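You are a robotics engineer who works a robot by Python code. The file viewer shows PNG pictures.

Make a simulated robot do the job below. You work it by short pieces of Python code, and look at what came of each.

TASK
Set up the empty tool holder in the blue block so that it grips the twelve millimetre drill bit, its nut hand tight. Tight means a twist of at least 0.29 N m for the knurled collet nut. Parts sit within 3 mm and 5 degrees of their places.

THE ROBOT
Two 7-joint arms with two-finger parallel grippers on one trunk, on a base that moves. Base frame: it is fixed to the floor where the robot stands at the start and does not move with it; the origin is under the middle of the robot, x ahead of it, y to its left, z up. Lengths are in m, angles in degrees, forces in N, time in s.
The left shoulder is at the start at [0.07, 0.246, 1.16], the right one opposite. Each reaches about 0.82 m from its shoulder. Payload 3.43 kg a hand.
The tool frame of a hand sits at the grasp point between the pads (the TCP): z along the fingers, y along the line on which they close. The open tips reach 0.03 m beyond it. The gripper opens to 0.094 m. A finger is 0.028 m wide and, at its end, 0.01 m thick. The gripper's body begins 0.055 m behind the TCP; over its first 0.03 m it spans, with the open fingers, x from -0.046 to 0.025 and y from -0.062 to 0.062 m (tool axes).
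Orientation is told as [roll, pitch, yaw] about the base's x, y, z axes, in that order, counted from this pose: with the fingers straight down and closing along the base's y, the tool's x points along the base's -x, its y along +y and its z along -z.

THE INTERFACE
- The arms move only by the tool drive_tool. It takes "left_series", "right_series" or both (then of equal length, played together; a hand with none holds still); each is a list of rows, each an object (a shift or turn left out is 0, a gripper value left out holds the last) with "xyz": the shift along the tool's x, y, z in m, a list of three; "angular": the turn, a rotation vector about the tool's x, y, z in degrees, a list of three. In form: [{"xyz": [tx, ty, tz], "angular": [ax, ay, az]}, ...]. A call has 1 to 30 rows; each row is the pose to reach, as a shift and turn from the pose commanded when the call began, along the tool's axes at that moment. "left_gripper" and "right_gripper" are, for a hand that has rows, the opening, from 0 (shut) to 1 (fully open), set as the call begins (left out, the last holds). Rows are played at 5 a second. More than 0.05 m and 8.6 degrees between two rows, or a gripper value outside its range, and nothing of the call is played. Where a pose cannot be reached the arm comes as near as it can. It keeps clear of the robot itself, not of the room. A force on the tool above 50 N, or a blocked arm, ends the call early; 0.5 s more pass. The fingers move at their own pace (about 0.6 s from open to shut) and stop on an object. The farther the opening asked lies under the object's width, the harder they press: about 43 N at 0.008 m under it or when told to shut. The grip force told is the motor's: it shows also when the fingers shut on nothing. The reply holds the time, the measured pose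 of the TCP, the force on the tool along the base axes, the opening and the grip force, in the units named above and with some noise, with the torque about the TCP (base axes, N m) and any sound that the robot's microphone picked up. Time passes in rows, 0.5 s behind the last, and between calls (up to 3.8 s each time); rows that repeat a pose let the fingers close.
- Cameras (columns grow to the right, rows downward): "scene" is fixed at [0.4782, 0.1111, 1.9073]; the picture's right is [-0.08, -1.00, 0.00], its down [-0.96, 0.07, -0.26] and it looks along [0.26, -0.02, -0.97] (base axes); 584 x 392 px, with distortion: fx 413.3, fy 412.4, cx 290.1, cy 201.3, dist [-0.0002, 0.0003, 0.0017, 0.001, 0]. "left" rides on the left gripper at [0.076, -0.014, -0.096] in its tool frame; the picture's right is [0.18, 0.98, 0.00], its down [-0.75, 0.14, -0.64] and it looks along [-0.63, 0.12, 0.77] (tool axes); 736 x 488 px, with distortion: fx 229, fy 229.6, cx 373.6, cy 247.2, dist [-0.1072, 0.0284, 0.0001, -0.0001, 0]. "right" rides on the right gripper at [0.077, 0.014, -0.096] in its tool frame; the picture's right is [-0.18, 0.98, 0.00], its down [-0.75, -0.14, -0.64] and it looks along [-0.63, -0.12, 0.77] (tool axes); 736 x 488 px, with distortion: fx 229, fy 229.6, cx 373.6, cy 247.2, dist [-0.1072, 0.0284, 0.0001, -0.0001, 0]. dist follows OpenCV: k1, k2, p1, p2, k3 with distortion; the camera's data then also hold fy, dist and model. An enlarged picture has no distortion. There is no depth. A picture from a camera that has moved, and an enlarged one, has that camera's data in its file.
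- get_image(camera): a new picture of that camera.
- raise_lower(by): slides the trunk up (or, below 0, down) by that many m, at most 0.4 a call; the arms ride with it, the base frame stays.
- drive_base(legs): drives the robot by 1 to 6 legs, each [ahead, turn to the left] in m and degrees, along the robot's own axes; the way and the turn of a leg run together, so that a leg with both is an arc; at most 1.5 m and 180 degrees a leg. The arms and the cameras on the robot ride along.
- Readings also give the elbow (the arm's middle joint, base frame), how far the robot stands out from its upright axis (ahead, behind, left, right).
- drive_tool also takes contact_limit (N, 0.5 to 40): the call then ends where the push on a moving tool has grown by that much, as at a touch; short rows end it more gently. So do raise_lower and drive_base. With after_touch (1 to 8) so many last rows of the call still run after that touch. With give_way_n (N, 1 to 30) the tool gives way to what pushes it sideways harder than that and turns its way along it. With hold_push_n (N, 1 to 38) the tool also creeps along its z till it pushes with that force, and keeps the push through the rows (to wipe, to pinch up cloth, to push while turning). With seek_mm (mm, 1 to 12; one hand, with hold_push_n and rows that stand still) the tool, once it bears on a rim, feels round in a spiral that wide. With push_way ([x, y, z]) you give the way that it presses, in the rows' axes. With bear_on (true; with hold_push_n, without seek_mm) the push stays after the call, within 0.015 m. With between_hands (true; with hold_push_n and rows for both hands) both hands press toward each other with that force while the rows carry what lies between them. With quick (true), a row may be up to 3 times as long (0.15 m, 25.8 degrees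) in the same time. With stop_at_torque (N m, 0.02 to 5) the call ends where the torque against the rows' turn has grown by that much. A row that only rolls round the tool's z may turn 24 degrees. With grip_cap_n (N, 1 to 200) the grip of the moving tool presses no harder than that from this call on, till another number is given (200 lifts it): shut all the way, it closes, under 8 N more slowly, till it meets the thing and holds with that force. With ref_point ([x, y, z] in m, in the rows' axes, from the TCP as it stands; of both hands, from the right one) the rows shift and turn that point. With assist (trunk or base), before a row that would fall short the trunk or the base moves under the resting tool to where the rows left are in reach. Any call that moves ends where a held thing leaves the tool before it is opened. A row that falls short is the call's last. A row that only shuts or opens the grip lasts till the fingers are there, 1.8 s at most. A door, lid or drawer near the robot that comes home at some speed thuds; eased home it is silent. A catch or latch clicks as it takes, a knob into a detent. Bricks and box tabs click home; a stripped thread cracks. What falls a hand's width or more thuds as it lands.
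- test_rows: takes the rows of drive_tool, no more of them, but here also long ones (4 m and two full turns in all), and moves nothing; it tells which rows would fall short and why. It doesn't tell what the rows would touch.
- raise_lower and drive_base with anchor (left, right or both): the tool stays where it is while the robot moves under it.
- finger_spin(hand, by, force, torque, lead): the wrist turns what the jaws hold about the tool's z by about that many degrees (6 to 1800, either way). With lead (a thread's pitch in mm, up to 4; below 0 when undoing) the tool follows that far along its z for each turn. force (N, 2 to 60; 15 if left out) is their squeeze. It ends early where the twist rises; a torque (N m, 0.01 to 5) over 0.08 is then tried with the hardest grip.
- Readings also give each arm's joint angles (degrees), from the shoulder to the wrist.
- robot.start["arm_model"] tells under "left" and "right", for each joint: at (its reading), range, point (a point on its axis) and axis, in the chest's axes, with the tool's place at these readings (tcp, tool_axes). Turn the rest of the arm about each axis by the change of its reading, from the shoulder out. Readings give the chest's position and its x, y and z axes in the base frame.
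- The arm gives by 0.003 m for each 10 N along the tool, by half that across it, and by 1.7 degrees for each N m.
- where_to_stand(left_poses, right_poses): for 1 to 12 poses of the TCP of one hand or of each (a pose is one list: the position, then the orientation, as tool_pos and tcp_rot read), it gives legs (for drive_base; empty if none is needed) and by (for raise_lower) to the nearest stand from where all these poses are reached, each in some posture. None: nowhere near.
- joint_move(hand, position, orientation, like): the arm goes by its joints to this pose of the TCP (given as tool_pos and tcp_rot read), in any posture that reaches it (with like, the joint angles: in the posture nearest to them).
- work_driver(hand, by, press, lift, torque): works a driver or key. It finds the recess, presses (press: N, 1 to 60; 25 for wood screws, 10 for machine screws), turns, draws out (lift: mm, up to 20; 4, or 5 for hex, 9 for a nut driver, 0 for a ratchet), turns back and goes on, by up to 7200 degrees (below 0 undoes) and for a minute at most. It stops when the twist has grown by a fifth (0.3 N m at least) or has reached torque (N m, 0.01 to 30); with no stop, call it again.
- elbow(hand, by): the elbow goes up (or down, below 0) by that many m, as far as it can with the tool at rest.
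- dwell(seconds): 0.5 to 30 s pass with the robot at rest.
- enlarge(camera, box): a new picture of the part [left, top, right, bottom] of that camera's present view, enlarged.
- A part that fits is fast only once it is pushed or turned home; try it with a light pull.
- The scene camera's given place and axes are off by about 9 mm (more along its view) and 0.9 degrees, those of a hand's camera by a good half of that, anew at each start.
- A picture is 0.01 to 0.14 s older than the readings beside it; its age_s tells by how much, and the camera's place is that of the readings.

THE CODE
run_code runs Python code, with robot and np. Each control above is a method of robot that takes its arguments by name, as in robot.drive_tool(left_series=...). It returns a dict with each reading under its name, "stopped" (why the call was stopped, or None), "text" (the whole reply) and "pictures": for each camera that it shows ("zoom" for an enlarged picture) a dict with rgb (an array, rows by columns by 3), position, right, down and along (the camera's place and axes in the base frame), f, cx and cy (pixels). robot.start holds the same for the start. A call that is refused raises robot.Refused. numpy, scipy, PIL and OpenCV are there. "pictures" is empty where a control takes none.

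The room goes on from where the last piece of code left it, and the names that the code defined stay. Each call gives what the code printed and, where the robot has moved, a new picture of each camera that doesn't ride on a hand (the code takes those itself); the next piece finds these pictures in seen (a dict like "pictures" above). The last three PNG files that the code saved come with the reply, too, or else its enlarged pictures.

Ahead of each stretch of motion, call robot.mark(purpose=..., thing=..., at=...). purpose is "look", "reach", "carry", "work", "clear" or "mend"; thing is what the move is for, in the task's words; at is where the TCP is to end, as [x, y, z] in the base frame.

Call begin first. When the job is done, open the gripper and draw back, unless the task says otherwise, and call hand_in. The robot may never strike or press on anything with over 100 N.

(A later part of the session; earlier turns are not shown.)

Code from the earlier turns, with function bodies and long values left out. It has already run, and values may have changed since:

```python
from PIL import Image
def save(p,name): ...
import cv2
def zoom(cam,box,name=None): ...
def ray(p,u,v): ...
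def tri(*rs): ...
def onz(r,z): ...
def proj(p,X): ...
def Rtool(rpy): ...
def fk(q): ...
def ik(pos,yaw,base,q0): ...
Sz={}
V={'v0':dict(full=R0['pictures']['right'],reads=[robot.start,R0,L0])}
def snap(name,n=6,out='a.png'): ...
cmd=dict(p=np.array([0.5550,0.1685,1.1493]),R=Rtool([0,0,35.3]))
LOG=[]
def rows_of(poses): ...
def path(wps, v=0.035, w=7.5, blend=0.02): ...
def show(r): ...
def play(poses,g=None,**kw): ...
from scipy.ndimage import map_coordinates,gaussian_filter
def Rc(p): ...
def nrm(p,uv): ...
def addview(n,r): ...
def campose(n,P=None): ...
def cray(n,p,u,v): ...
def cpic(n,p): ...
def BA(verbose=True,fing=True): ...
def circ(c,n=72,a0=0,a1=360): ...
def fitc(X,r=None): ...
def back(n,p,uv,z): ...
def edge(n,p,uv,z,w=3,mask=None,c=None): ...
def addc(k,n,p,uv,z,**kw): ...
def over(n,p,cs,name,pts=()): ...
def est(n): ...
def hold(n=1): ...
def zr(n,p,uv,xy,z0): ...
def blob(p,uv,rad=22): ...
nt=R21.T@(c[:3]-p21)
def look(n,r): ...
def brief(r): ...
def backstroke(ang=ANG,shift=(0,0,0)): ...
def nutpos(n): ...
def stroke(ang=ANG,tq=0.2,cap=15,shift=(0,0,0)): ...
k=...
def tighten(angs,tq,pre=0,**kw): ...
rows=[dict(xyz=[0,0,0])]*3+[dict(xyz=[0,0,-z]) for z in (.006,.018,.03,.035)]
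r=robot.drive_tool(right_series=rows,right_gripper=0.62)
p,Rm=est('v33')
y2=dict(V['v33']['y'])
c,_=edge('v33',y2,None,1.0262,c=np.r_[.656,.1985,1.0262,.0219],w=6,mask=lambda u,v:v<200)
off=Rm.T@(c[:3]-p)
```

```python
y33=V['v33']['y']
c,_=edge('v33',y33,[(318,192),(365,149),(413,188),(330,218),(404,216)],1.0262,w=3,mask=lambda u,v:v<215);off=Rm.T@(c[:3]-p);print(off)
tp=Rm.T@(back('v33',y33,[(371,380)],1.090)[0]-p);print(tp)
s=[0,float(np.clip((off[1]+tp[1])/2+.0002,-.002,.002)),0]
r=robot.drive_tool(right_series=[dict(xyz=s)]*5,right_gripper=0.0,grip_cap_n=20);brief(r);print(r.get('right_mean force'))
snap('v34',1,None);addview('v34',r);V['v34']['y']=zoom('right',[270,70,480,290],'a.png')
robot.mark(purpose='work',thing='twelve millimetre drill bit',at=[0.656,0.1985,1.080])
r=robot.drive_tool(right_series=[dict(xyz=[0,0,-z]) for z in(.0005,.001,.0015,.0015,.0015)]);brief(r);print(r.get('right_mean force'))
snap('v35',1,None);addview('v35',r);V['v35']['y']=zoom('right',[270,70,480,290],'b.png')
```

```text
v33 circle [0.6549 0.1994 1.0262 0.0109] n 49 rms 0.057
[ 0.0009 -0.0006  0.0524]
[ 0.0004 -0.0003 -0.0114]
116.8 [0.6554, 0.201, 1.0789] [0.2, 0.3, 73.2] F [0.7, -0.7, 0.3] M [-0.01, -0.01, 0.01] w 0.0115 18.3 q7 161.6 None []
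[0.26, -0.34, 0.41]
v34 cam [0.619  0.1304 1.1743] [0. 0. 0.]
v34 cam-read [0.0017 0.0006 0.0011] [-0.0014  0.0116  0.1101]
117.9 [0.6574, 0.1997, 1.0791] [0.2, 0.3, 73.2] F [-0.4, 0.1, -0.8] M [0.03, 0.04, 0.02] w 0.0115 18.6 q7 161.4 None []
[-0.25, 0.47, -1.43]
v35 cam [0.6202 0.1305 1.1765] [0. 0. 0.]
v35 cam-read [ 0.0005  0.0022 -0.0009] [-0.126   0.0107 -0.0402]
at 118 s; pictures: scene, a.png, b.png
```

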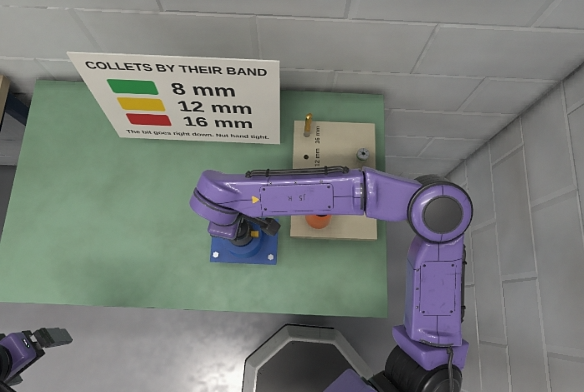

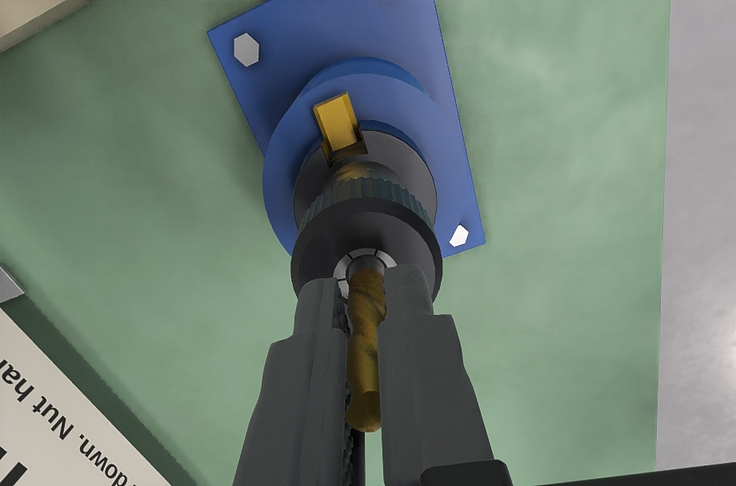

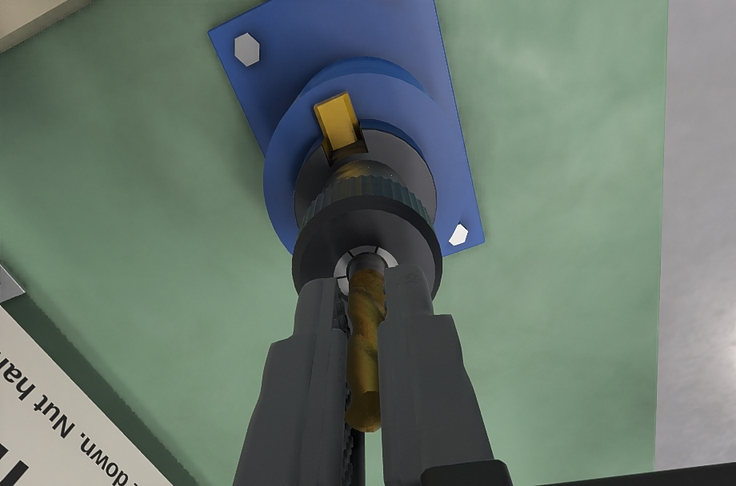

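```python
A=V['v34']['y']['rgb'];Bb=V['v35']['y']['rgb']
def sh(A,Bb,box):
    x0,y0,x1,y1=box;a=cv2.GaussianBlur(cv2.cvtColor(A,cv2.COLOR_RGB2GRAY).astype(np.float32),(0,0),1);b=cv2.GaussianBlur(cv2.cvtColor(Bb,cv2.COLOR_RGB2GRAY).astype(np.float32),(0,0),1)
    Wm=np.array([[1,0,x0],[0,1,y0]],np.float32);cc,Wm=cv2.findTransformECC(a[y0:y1,x0:x1],b,Wm,cv2.MOTION_TRANSLATION);return Wm[:,2]-[x0,y0],round(cc,3)
for n,bx in {'bolt':(225,25,270,75),'key':(305,88,365,125),'flange':(370,125,435,175),'nut':(295,195,445,240),'hole':(335,243,398,263),'bit':(350,290,384,345),'tip':(345,385,385,436)}.items(): print(n,sh(A,Bb,bx))
im=np.hstack([A[180:340,300:440],Bb[180:340,300:440]]);Image.fromarray(np.clip(im*2.0,0,255).astype(np.uint8)).resize((1400,800),Image.BICUBIC).save('a.png')
print(r['text'])
V['v35']['t']=zoom('right',[315,145,435,225],'b.png')
```

```text
bolt (array([ 0.6165, -0.2571]), 0.999)
key (array([ 0.2851, -0.8246]), 0.998)
flange (array([-0.1852, -1.1275]), 0.999)
nut (array([ 0.1745, -2.0541]), 0.997)
hole (array([-0.1266, -2.7355]), 0.986)
bit (array([ 0.0799, -0.2226]), 0.992)
tip (array([-0.008 ,  0.0404]), 0.999)
time: 117.9
left_tool_pos: [0.4312, 0.5536, 1.1346]
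left_tcp_rot: [0.0, 0.0, 35.4]
left_ft_force: [-0.3, 0.0, -0.2]
left_mean force: [0.03, 0.45, 0.02]
left_moment: [0.0, 0.0, 0.03]
left_width: 0.0941
left_gripper_force: 0.1
left_joint angles: [158.8, 7.3, 5.8, 90.7, 13.8, -81.7, 29.6]
left_elbow: [0.1503, 0.3914, 1.4151]
right_tool_pos: [0.6574, 0.1997, 1.0791]
right_tcp_rot: [0.2, 0.3, 73.2]
right_ft_force: [-0.4, 0.1, -0.8]
right_mean force: [-0.25, 0.47, -1.43]
right_moment: [0.03, 0.04, 0.02]
right_width: 0.0115
right_gripper_force: 18.6
right_joint angles: [126.7, 39.7, 62.2, 98.6, 85.6, 101.4, 161.4]
right_elbow: [0.6084, -0.1316, 1.2919]
right joints allow a turn about the tool's z of: [10.0, -330.0]
trunk travel left (down, up): [-0.74, 0.1]
robot x, y, heading: [0.1528, 0.046, 35.5]
stands out: [0.58, 0.272, 0.335, 0.489]
chest position: [0.1495, 0.0471, 1.1594]
chest axes: [[0.8148, 0.5798, -0.0002], [-0.5798, 0.8148, 0.0001], [0.0002, 0.0001, 1.0]]
at 118 s; pictures: a.png, b.png
```

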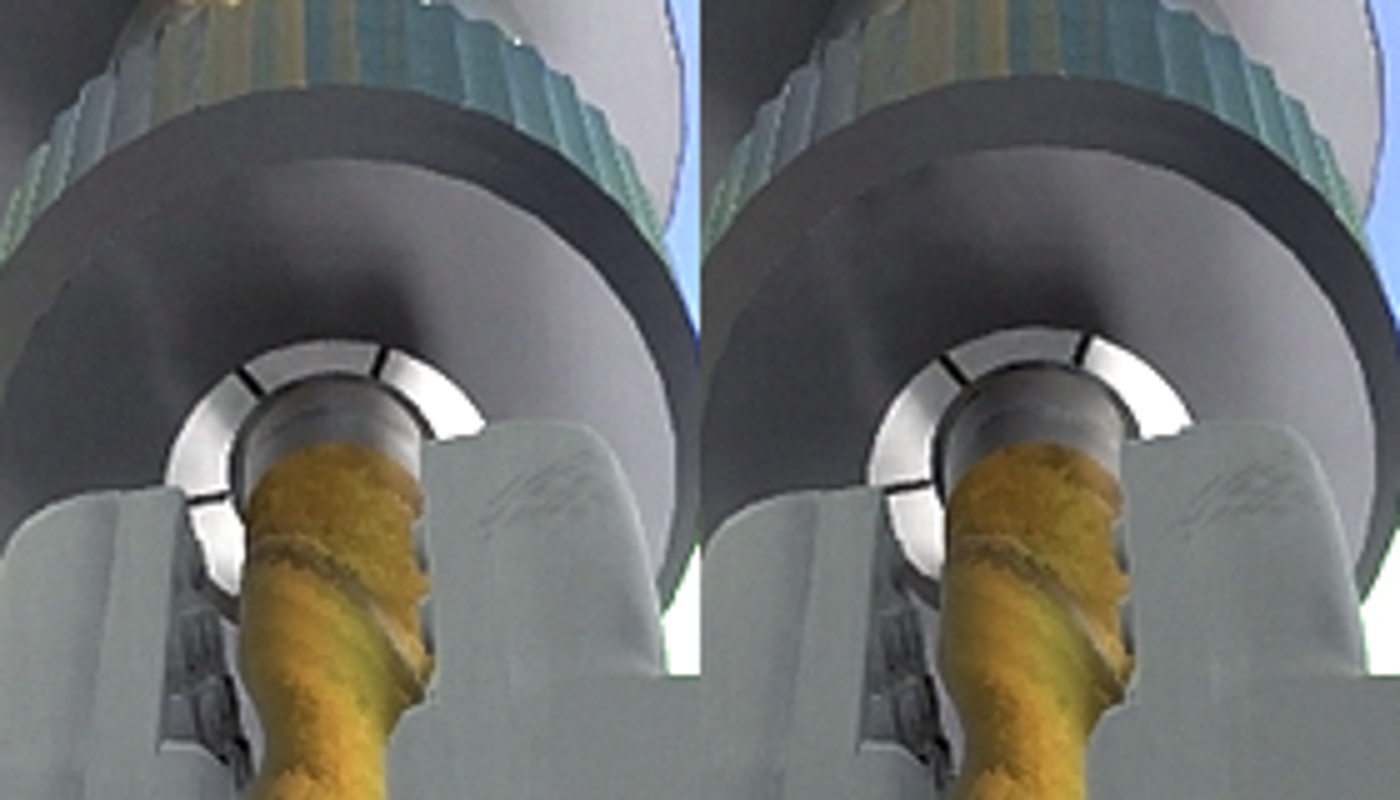

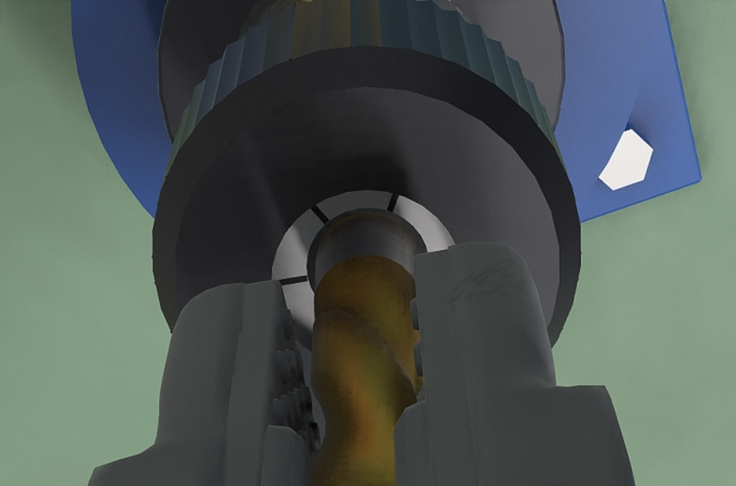

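```python
def unwrap(n,p,ctr,ztop):
    q=cpic(n,p);az=np.degrees(np.arctan2(*(q['position'][:2]-ctr)[::-1]))
    A_=np.radians(np.arange(-175,-45,.125));Z=np.linspace(ztop-.004,ztop-.030,110)
    X=np.stack([ctr[0]+.0248*np.cos(A_)[None]+0*Z[:,None],ctr[1]+.0248*np.sin(A_)[None]+0*Z[:,None],Z[:,None]+0*A_[None]],-1)
    U=proj(q,X.reshape(-1,3)).reshape(len(Z),-1,2).astype(np.float32);im=cv2.remap(p['rgb'],U[...,0],U[...,1],cv2.INTER_CUBIC)
    g=np.abs(np.gradient(im[8:70].astype(float).mean((0,2))));m=abs(np.degrees(A_)-az)<40
    Ns=np.arange(30,130);S_=[np.sum((g[m]-g[m].mean())*np.exp(1j*N_*A_[m])) for N_ in Ns];i=np.argmax(np.abs(S_))
    print(n,round(az,1),'N',Ns[i],[ (N_,round(np.degrees(np.angle(S_[N_-30]))/N_,2)) for N_ in (48,96)])
    return np.clip(im*2.5,0,255).astype(np.uint8)
ims=[]
for n,key in[('v31','y'),('v32','y'),('v33','y'),('v35','t')]:
    p,Rm=est(n);pp=V[n][key]
    if n in('v31','v32'): c0=np.r_[p+Rm@[0,-.0002,.0167],.0109]
    elif n=='v33': c0=np.r_[.6549,.1994,1.0262,.0109]
    else: c0=fitc(back(n,pp,[(272,275),(300,215),(362,190),(420,206),(452,243)],1.0262))[0]
    c,_=edge(n,pp,None,c0[2],c=c0,w=3,mask=(lambda u,v:v<240));ims.append(unwrap(n,pp,c[:2],c[2]))
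    if n=='v32':
        print('collet mouth',zr(n,pp,[(330,205),(345,175),(371,166),(400,177),(414,203)],c[:2],c[2]-.005)[0]-[c[2],0])
Image.fromarray(np.vstack(ims)).save('a.png')
Image.fromarray(np.clip(np.hstack([V[n]['y']['rgb'][145:290,290:455] for n in('v30','v31','v32')])*2.2,0,255).astype(np.uint8)).resize((1485,435),Image.BICUBIC).save('b.png')
```

```text
v31 circle [0.6558 0.1981 1.0262 0.0109] n 51 rms 0.036
v31 -102.3 N 47 [(48, np.float64(-3.33)), (96, np.float64(0.44))]
v32 circle [0.6555 0.1982 1.0265 0.0109] n 52 rms 0.039
v32 -114.7 N 47 [(48, np.float64(-0.87)), (96, np.float64(-0.85))]
collet mouth [-0.0039  0.007 ]
v33 circle [0.6549 0.1993 1.0262 0.0109] n 57 rms 0.044
v33 -116.1 N 47 [(48, np.float64(-0.84)), (96, np.float64(-0.95))]
v35 circle [0.6559 0.1988 1.0262 0.0109] n 31 rms 0.021
v35 -115.4 N 47 [(48, np.float64(-0.85)), (96, np.float64(-0.8))]
at 118 s; pictures: a.png, b.png
```

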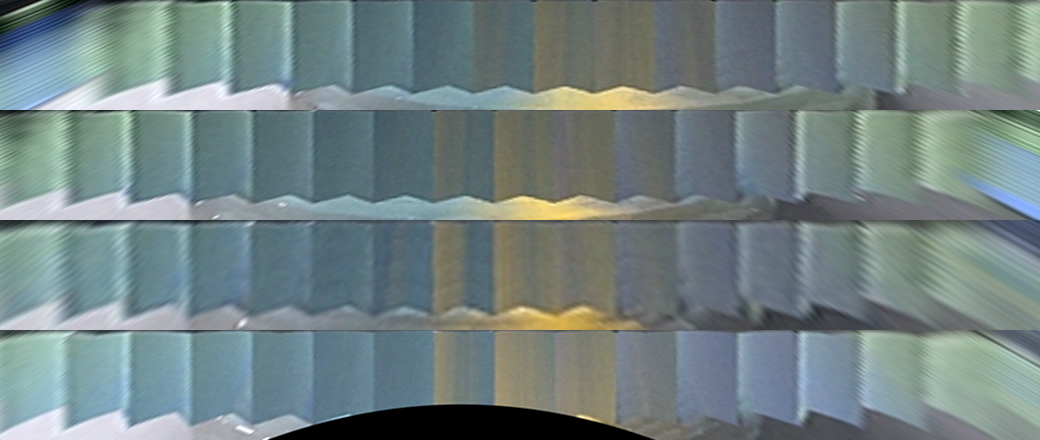

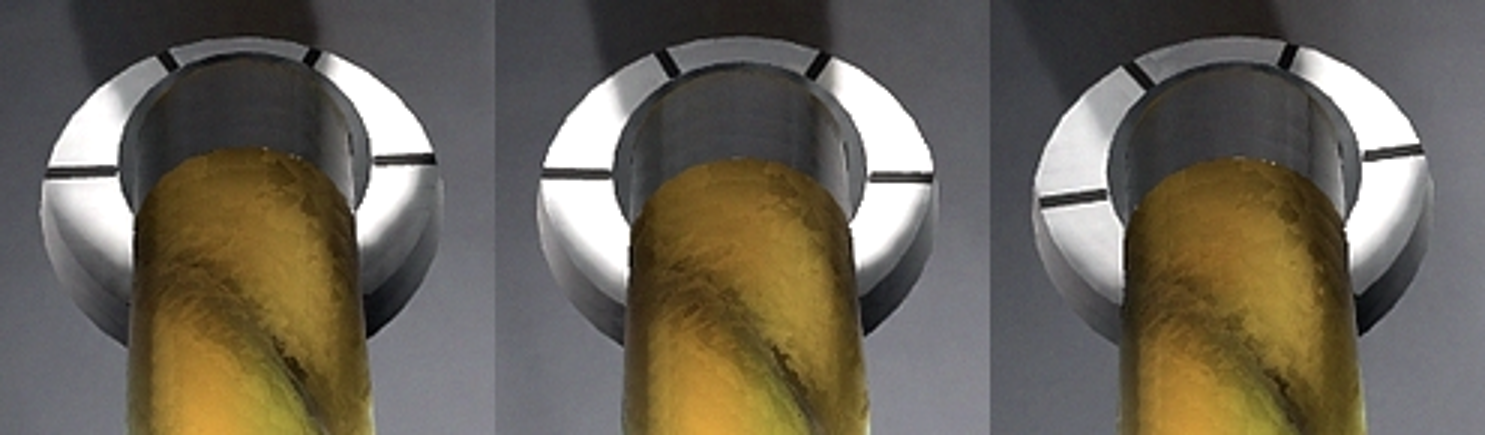

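```python
robot.mark(purpose='mend',thing='twelve millimetre drill bit',at=[0.656,0.1985,1.078])
r=robot.drive_tool(right_series=[dict(xyz=[0,0,0])]*2+[dict(xyz=[0,0,float(z)]) for z in np.arange(.0015,.0136,.0015)],right_gripper=0.0,grip_cap_n=200,contact_limit=22);brief(r);print(r['text'])
snap('v36',1,None);addview('v36',r);V['v36']['y']=zoom('right',[270,70,480,290],'a.png');V['v36']['t']=zoom('right',[315,145,435,225],'b.png')
BX={'bolt':(225,25,270,75),'key':(305,88,365,125),'flange':(370,125,435,175),'nut':(295,195,445,240),'hole':(335,243,398,263),'bit':(350,290,384,345),'tip':(345,385,385,436)}
for n,bx in BX.items(): print(n,sh(A,V['v36']['y']['rgb'],bx))
```

```text
120.9 [0.6563, 0.1998, 1.0787] [-0.1, -0.1, 73.2] F [-1.0, -0.7, 1.6] M [0.02, 0.02, -0.02] w 0.011 43.0 q7 161.9 stopped in row 11 (right hand): the force on the tool changed by as much as was asked; the commanded pose now lies on the row's line, as far along as the tool got []
time: 120.9
left_tool_pos: [0.4306, 0.5534, 1.1349]
left_tcp_rot: [0.0, 0.0, 35.4]
left_ft_force: [0.4, 0.4, -0.7]
left_moment: [-0.01, 0.01, -0.02]
left_width: 0.0941
left_gripper_force: 0.0
left_joint angles: [158.8, 7.3, 5.8, 90.6, 13.9, -81.8, 29.6]
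left_elbow: [0.1503, 0.3914, 1.4151]
right_tool_pos: [0.6563, 0.1998, 1.0787]
right_tcp_rot: [-0.1, -0.1, 73.2]
right_ft_force: [-1.0, -0.7, 1.6]
right_moment: [0.02, 0.02, -0.02]
right_width: 0.011
right_gripper_force: 43.0
right_joint angles: [126.5, 40.0, 62.2, 99.0, 85.4, 100.9, 161.9]
right_elbow: [0.6073, -0.132, 1.2909]
right joints allow a turn about the tool's z of: [10.0, -330.0]
trunk travel left (down, up): [-0.74, 0.1]
robot x, y, heading: [0.1527, 0.046, 35.5]
stands out: [0.579, 0.272, 0.335, 0.49]
chest position: [0.1495, 0.0466, 1.1599]
chest axes: [[0.8148, 0.5797, 0.0004], [-0.5797, 0.8148, -0.0001], [-0.0004, -0.0001, 1.0]]
stopped in row 11 (right hand): the force on the tool changed by as much as was asked; the commanded pose now lies on the row's line, as far along as the tool got
v36 cam [0.6193 0.1297 1.1741] [0. 0. 0.]
v36 cam-read [0.0008 0.0012 0.0006] [-0.124   0.1162 -0.0154]
bolt (array([ 0.4243, -2.0826]), 0.999)
key (array([ 0.6854, -1.0011]), 0.999)
flange (array([ 0.963 , -0.7687]), 0.998)
nut (array([0.8231, 0.3275]), 0.998)
hole (array([0.7022, 0.3036]), 0.996)
bit (array([-0.0309, -0.4474]), 0.99)
tip (array([-0.2497,  0.2542]), 0.984)
at 121 s; pictures: scene, a.png, b.png
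```

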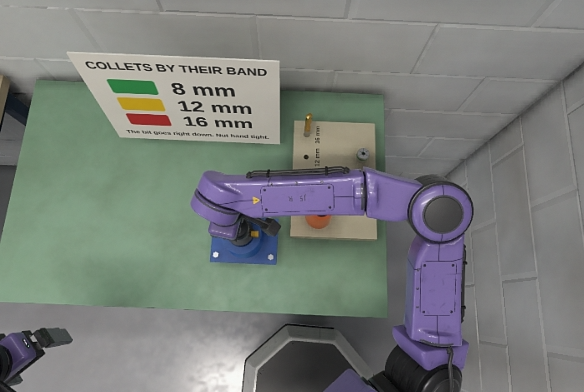

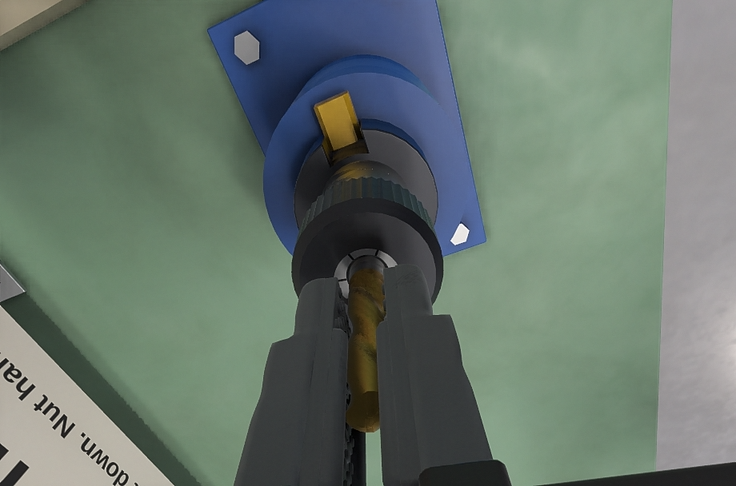

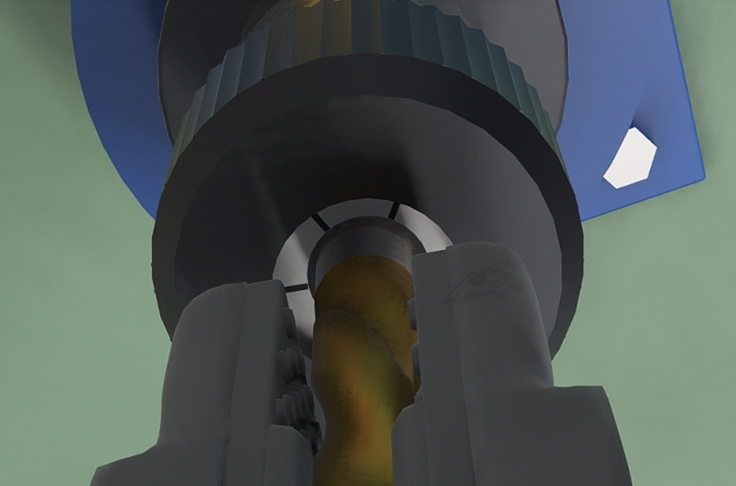

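```python
def slots(n,pp,c,z):
    q=cpic(n,pp);A_=np.radians(np.arange(-220,0,.1));Rr=np.linspace(.0079,.0088,6)
    X=np.stack([c[0]+Rr[:,None]*np.cos(A_),c[1]+Rr[:,None]*np.sin(A_),z+0*Rr[:,None]*A_],-1)
    U=proj(q,X.reshape(-1,3)).reshape(6,-1,2).astype(np.float32);g=cv2.remap(pp['rgb'],U[...,0],U[...,1],cv2.INTER_CUBIC).astype(float).mean((0,2))
    from scipy.signal import find_peaks
    d=gaussian_filter(g,60)-gaussian_filter(g,12);pk,_=find_peaks(d,height=12,distance=300);return np.degrees(A_[pk]).round(1)
for n,h0,m0 in[('v35',[(272,275),(300,215),(362,190),(420,206),(452,243)],[(307,270),(322,228),(365,209),(405,220),(426,248)]),('v36',[(273,280),(301,223),(364,198),(420,212),(451,244)],[(308,278),(324,236),(367,216),(407,227),(424,250)])]:
    pp=V[n]['t'];c,_=edge(n,pp,h0,1.0262,w=3,mask=lambda u,v:v<240 or(u<330 and v<275));m,_=edge(n,pp,m0,1.0216,w=3,mask=lambda u,v:v<245 or(u<330 and v<285))
    print(n,(m[:2]-c[:2])*1000,m[3]*1000,slots(n,pp,m,1.0216))
for n in('v25','v27','v28','v29','v30','v31','v32'):
    p,Rm=est(n);pp=V[n]['y'];i=['v25','v27','v28','v29','v30','v31','v32'].index(n);dz=.0046+.00127*max(5-i,0)
    c,_=edge(n,pp,None,(p+Rm@nt)[2],c=np.r_[p+Rm@[0,-.0002,.0167],.0109],w=5,mask=lambda u,v:v<240)
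    if i>=3:
        m,_=edge(n,pp,None,c[2]-dz,c=np.r_[c[:2],c[2]-dz,.0072],w=4,mask=lambda u,v:v<215);print('  ',n,(m[:2]-c[:2])*1000,m[3]*1000,slots(n,pp,m,m[2]))
Image.fromarray(np.clip(np.hstack([V[n]['t']['rgb'][170:330,260:470] for n in('v35','v36')])*1.8,0,255).astype(np.uint8)).resize((1470,560),Image.BICUBIC).save('a.png')
```

```text
v35 circle [0.6559 0.1988 1.0262 0.0109] n 36 rms 0.021
v35 circle [0.6559 0.199  1.0216 0.0072] n 41 rms 0.023
v35 [-0.0799  0.1873] 7.158760529890043 [-195.7 -137.1  -76.7  -16.6]
v36 circle [0.6558 0.1993 1.0262 0.011 ] n 34 rms 0.026
v36 circle [0.6557 0.1995 1.0216 0.0072] n 38 rms 0.023
v36 [-0.0646  0.214 ] 7.208009649694116 [-188.5 -137.1  -76.6  -16.7]
v25 circle [0.6561 0.1985 1.0325 0.0109] n 46 rms 0.04
v27 circle [0.6558 0.1984 1.0311 0.0109] n 41 rms 0.05
v28 circle [0.656  0.1979 1.0306 0.0109] n 39 rms 0.043
v29 circle [0.6569 0.199  1.0286 0.0109] n 46 rms 0.039
v29 circle [0.6568 0.1995 1.0215 0.0072] n 49 rms 0.041
   v29 [-0.1063  0.4554] 7.1708095177792215 [-196.7  -16.3]
v30 circle [0.6564 0.1987 1.0264 0.0109] n 48 rms 0.038
v30 circle [0.6563 0.1991 1.0205 0.0072] n 54 rms 0.032
   v30 [-0.115   0.3861] 7.176609479131977 [-196.8 -137.3  -75.7  -16.1]
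v31 circle [0.6558 0.1981 1.0262 0.0109] n 51 rms 0.034
v31 circle [0.6557 0.1984 1.0216 0.0071] n 53 rms 0.035
   v31 [-0.1281  0.272 ] 7.139572851810487 [-195.1 -135.5  -74.6  -14.6]
v32 circle [0.6555 0.1982 1.0265 0.0109] n 52 rms 0.039
v32 circle [0.6554 0.1985 1.0219 0.0071] n 50 rms 0.029
   v32 [-0.044   0.2838] 7.148182284878281 [-197.4 -137.5  -76.7  -16.6]
at 121 s; pictures: a.png
```

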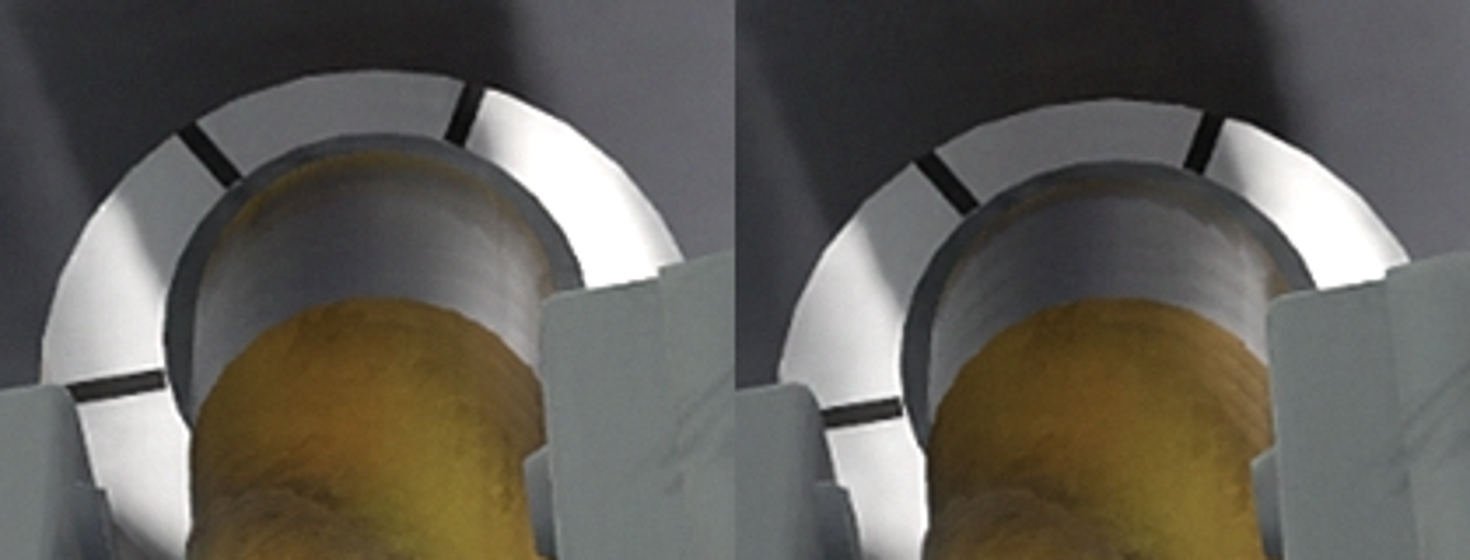

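```python
robot.mark(purpose='work',thing='twelve millimetre drill bit',at=[0.656,0.1985,1.080])
r=robot.drive_tool(right_series=[dict(xyz=[0,0,-z]) for z in(.0007,.0014,.002,.002,.002,.002)]);brief(r);print(r.get('right_mean force'))
snap('v37',1,None);addview('v37',r);V['v37']['y']=zoom('right',[270,70,480,290]);V['v37']['t']=zoom('right',[315,145,435,225],'b.png')
for n,bx in BX.items(): print(n,sh(V['v36']['y']['rgb'],V['v37']['y']['rgb'],bx))
Image.fromarray(np.clip(np.hstack([V[n]['t']['rgb'][170:330,260:470] for n in('v36','v37')])*1.8,0,255).astype(np.uint8)).resize((1470,560),Image.BICUBIC).save('a.png')
```

```text
122.1 [0.6562, 0.1995, 1.0791] [0.0, -0.2, 73.2] F [0.0, 2.3, -1.9] M [0.13, 0.06, 0.01] w 0.011 43.2 q7 162.0 None []
[-0.7, 1.84, -1.63]
v37 cam [0.6194 0.1289 1.1736] [0. 0. 0.]
v37 cam-read [0.0009 0.0008 0.0012] [-0.0918 -0.0373  0.1176]
bolt (array([-0.5322, -0.6771]), 0.999)
key (array([-0.3077, -0.4286]), 0.999)
flange (array([-0.4095, -0.3309]), 0.999)
nut (array([-0.1755, -0.0775]), 0.999)
hole (array([-0.1344, -0.2811]), 0.998)
bit (array([-0.0146, -0.1646]), 0.995)
tip (array([ 0.0364, -0.0277]), 0.999)
at 122 s; pictures: scene, b.png, a.png
```

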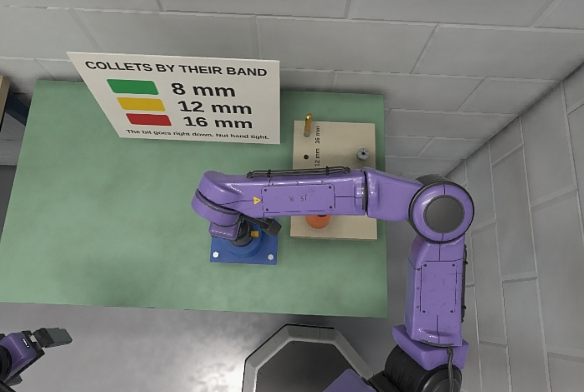

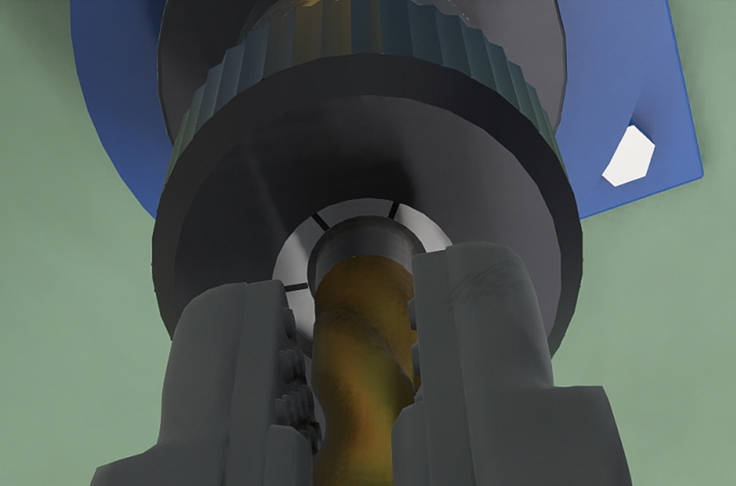

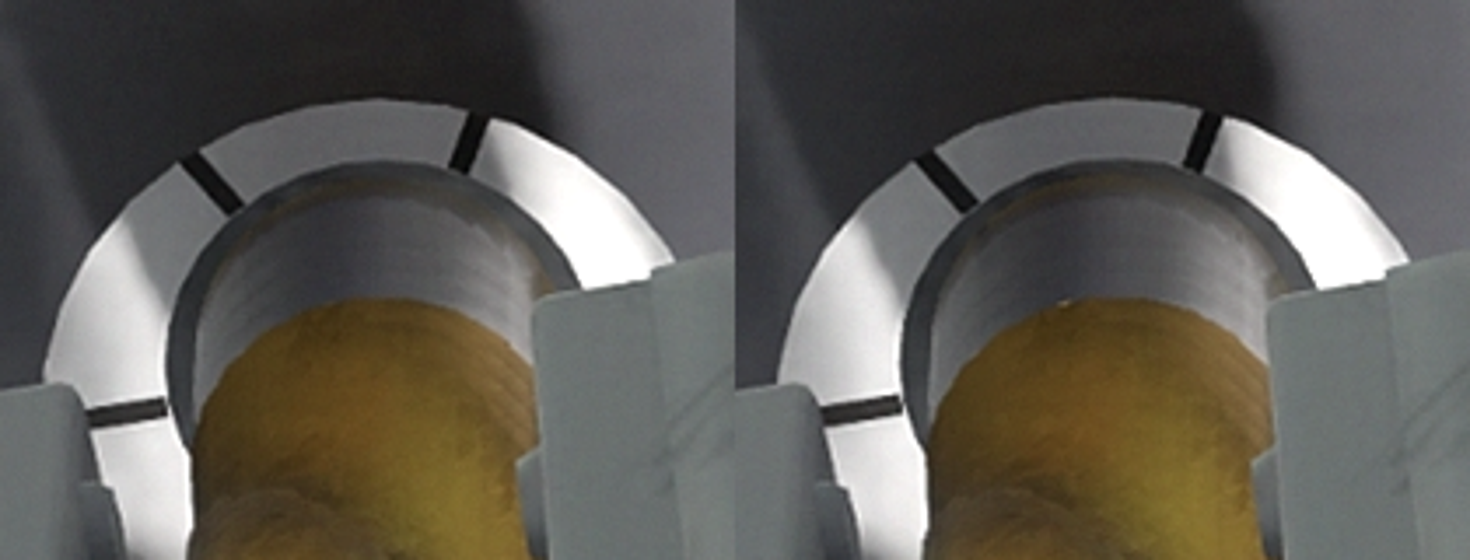

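```python
r=robot.drive_tool(right_series=[dict(xyz=[0,0,-z]) for z in(.0007,.0014,.002,.002,.002,.002)]);brief(r);print(r.get('right_mean force'))
snap('v38',1,None);addview('v38',r);V['v38']['y']=zoom('right',[270,70,480,290]);V['v38']['t']=zoom('right',[315,145,435,225],'b.png')
for n,bx in BX.items(): print(n,sh(V['v36']['y']['rgb'],V['v38']['y']['rgb'],bx))
Image.fromarray(np.clip(np.hstack([V[n]['t']['rgb'][170:330,260:470] for n in('v36','v38')])*1.8,0,255).astype(np.uint8)).resize((1470,560),Image.BICUBIC).save('a.png')
```

```text
123.4 [0.656, 0.1999, 1.0789] [0.0, -0.1, 73.2] F [-0.5, 0.2, -1.4] M [0.02, 0.07, 0.0] w 0.011 43.4 q7 161.7 None []
[-0.49, 0.26, -1.14]
v38 cam [0.6193 0.1279 1.1754] [0. 0. 0.]
v38 cam-read [ 0.0025  0.0003 -0.0005] [-0.0587  0.078   0.1123]
bolt (array([ 0.6882, -0.2071]), 0.999)
key (array([ 0.2852, -0.9155]), 0.999)
flange (array([-0.348 , -1.1371]), 0.998)
nut (array([-0.1353, -2.0913]), 0.997)
hole (array([-0.6107, -3.0831]), 0.986)
bit (array([-0.029 , -0.3037]), 0.99)
tip (array([0.0438, 0.0128]), 0.999)
at 123 s; pictures: scene, b.png, a.png
```

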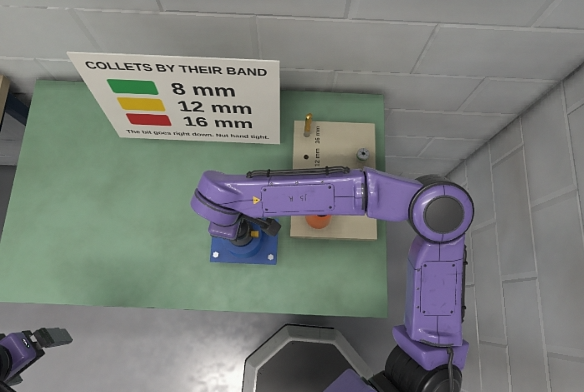

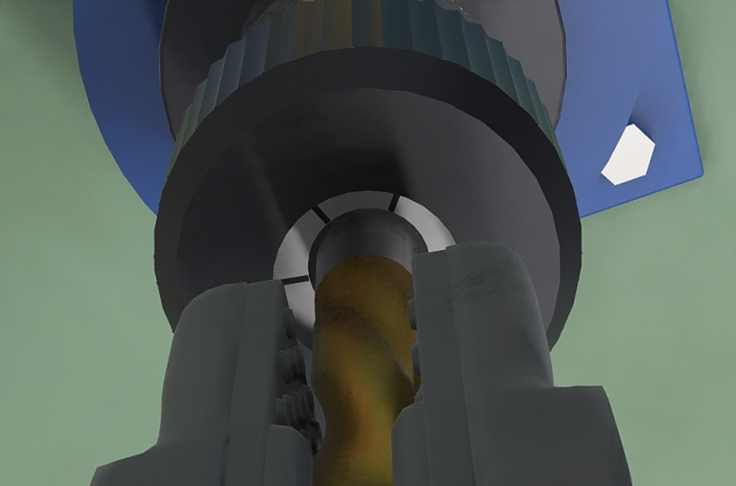

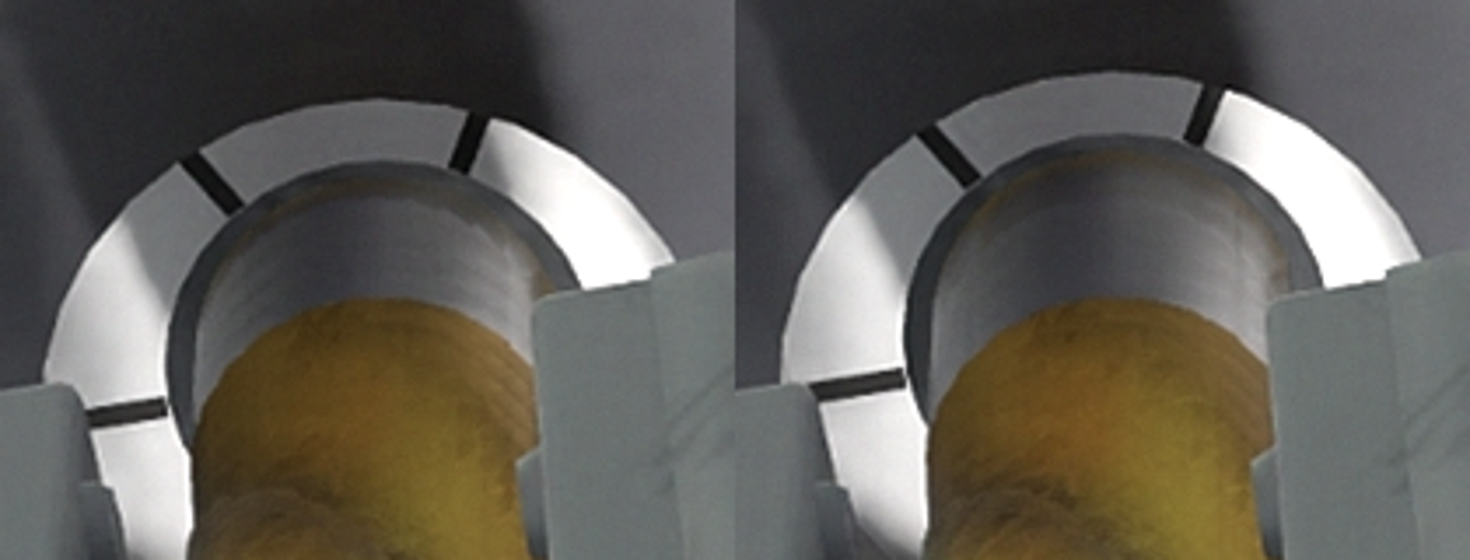

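```python
robot.mark(purpose='mend',thing='twelve millimetre drill bit',at=[0.656,0.1985,1.078])
r=robot.drive_tool(right_series=[dict(xyz=[0,0,float(z)]) for z in np.arange(.0015,.0121,.0015)],contact_limit=10);brief(r)
snap('v39',1,None);addview('v39',r);V['v39']['y']=zoom('right',[270,70,480,290]);V['v39']['t']=zoom('right',[315,145,435,225],'b.png')
for n,bx in BX.items(): print(n,sh(V['v36']['y']['rgb'],V['v39']['y']['rgb'],bx))
hA,mA=[(272,275),(300,215),(362,190),(420,206),(452,243)],[(307,270),(322,228),(365,209),(405,220),(426,248)]
hB,mB=[(273,280),(301,223),(364,198),(420,212),(451,244)],[(308,278),(324,236),(367,216),(407,227),(424,250)]
for n,h0,m0 in[('v37',hB,mB),('v38',hA,mA),('v39',hB,mB)]:
    pp=V[n]['t'];c,_=edge(n,pp,h0,1.0262,w=3,mask=lambda u,v:v<240 or(u<330 and v<275));m,_=edge(n,pp,m0,1.0216,w=3,mask=lambda u,v:v<245 or(u<330 and v<285))
    print(n,(m[:2]-c[:2])*1000,m[3]*1000,slots(n,pp,m,1.0216))
print(set().union(*[set(l[2].keys()) for l in LOG]))
```

```text
125.3 [0.6569, 0.1986, 1.0784] [0.1, -0.3, 73.2] F [-0.1, 2.1, 0.3] M [0.1, -0.06, 0.02] w 0.011 43.2 q7 162.1 stopped in row 7 (right hand): the force on the tool changed by as much as was asked; the commanded pose now lies on the row's line, as far along as the tool got []
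v39 cam [0.6196 0.1284 1.1726] [0. 0. 0.]
v39 cam-read [0.0006 0.0014 0.0015] [0.0512 0.0877 0.0394]
bolt (array([-0.3347, -0.9181]), 0.999)
key (array([-0.2061, -0.3704]), 1.0)
flange (array([-0.1452, -0.2886]), 0.999)
nut (array([-0.05 ,  0.309]), 0.999)
hole (array([-0.0425,  0.2772]), 0.998)
bit (array([-0.0598, -0.1365]), 0.996)
tip (array([ 0.0397, -0.0261]), 0.999)
v37 circle [0.6558 0.1991 1.0262 0.011 ] n 34 rms 0.022
v37 circle [0.6558 0.1992 1.0216 0.0072] n 39 rms 0.028
v37 [-0.0609  0.1454] 7.179883548535193 [-189.4 -137.4  -76.7  -16.7]
v38 circle [0.6553 0.1979 1.0262 0.0109] n 36 rms 0.023
v38 circle [0.6552 0.1981 1.0216 0.0071] n 43 rms 0.03
v38 [-0.0758  0.1752] 7.111555335541825 [-195.7 -137.2  -76.6  -16.6]
v39 circle [0.6561 0.1982 1.0262 0.0109] n 34 rms 0.021
v39 circle [0.6561 0.1984 1.0216 0.0072] n 38 rms 0.023
v39 [-0.0659  0.2293] 7.171272980892522 [-188.  -137.2  -76.8  -16.9]
{'chest position', 'pictures', 'time', 'trunk travel left (down, up)', 'right_gripper_force', 'left_tcp_rot', 'left_mean force', 'right_joint angles', 'left_ft_force', 'right_width', 'left_joint angles', 'stopped in row 15 (right hand)', 'stopped in row 9 (right hand)', 'right_elbow', 'left_elbow', 'robot x, y, heading', 'right_tcp_rot', 'right_mean force', 'chest axes', 'left_width', 'stopped', 'right_moment', 'right_ft_force', 'stands out', 'text', 'left_gripper_force', 'left_tool_pos', 'left_moment', 'stopped in row 8 (right hand)', "right joints allow a turn about the tool's z of", 'stopped in row 7 (right hand)', 'right_tool_pos'}
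at 125 s; pictures: scene, b.png
```

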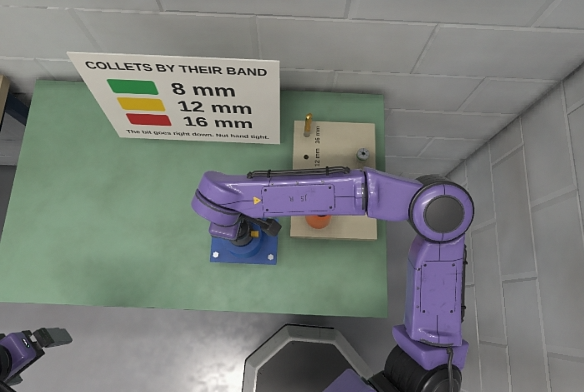

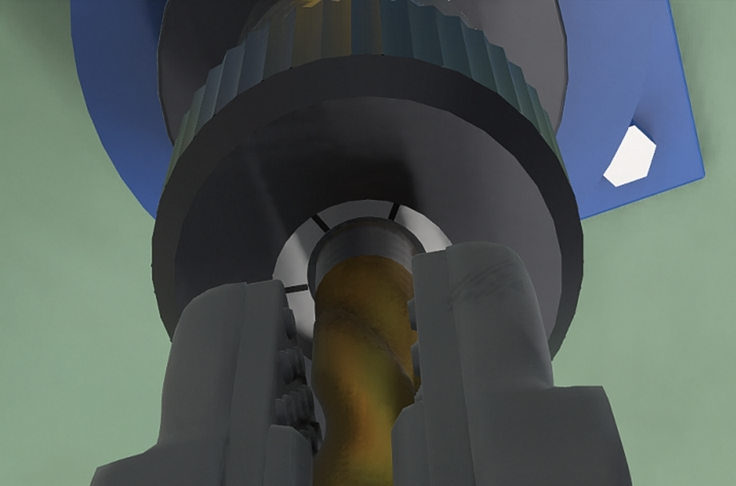

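```python
cmd['p'],cmd['R']=est('v39');x,y=cmd['p'][:2]
ps=hold(2)+path([(x,y,1.165,73),(0.58,0.06,1.19,90)],v=0.035,blend=0.022)
print(robot.test_rows(right_series=rows_of(ps))['text'])
robot.mark(purpose='clear',thing='twelve millimetre drill bit',at=[0.58,0.06,1.19])
r=play(ps,g=1.0)
snap('v40',1,None);addview('v40',r)
u=proj(cpic('v40',V['v40']['full']),np.array([.656,.1987,1.0]))[0];print(u)
f40=zoom('right',[max(int(u[0]-105),0),int(u[1]-70),int(u[0]+105),int(u[1]+70)],'c.png')
Sz['end']=zoom('scene',[196,196,292,260],'a.png');Sz['endtray']=zoom('scene',[280,105,390,245],'b.png')
```

```text
every row is in reach
t 128.5 stopped None
 pos [0.5806, 0.0609, 1.1919] [0.2, 0.3, 89.7] cmd [0.58 0.06 1.19] 
 F [-0.6, -0.2, -0.4] M [-0.05, -0.04, -0.03] w 0.0942 0.1 
 q [154.9, 61.3, 59.6, 120.1, 84.0, 126.5, 135.2] chest [0.1496, 0.047, 1.1595]
v40 cam [ 0.5649 -0.0153  1.2883] [0. 0. 0.]
v40 cam-read [0.     0.0018 0.0003] [ 0.0493  0.1634 -0.171 ]
[341.9661 242.0301]
at 129 s; pictures: scene, c.png, a.png, b.png
```

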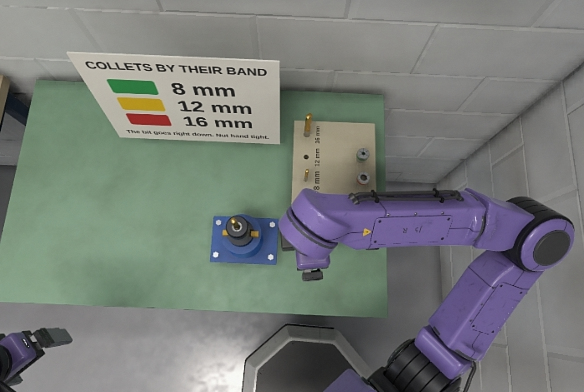

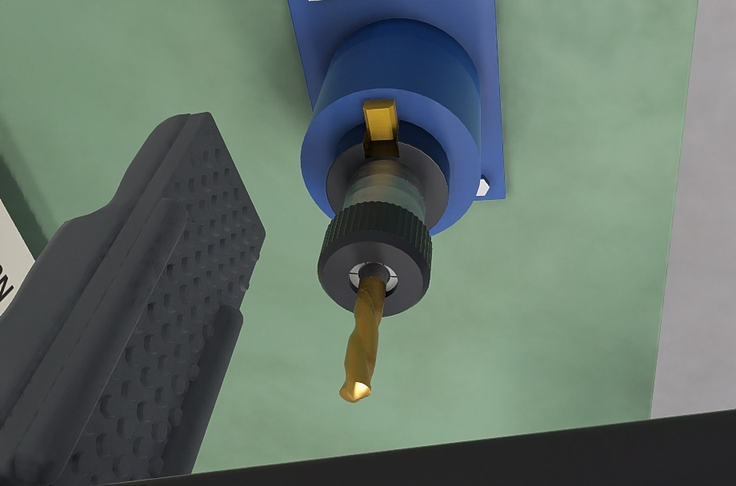

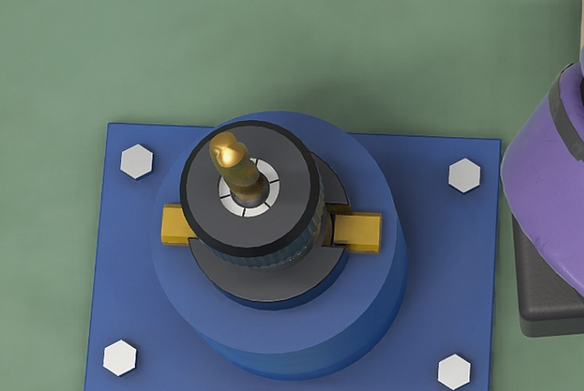

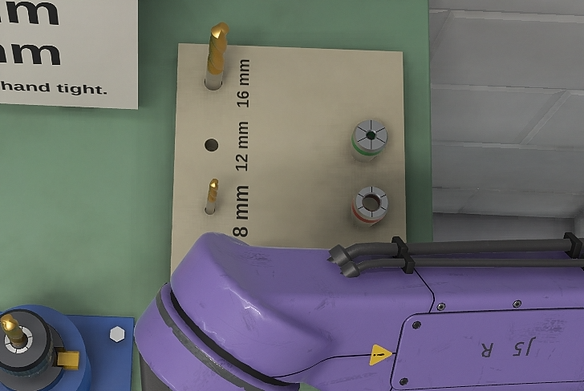

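Request:
hand_in()

```text
Handed in.
```

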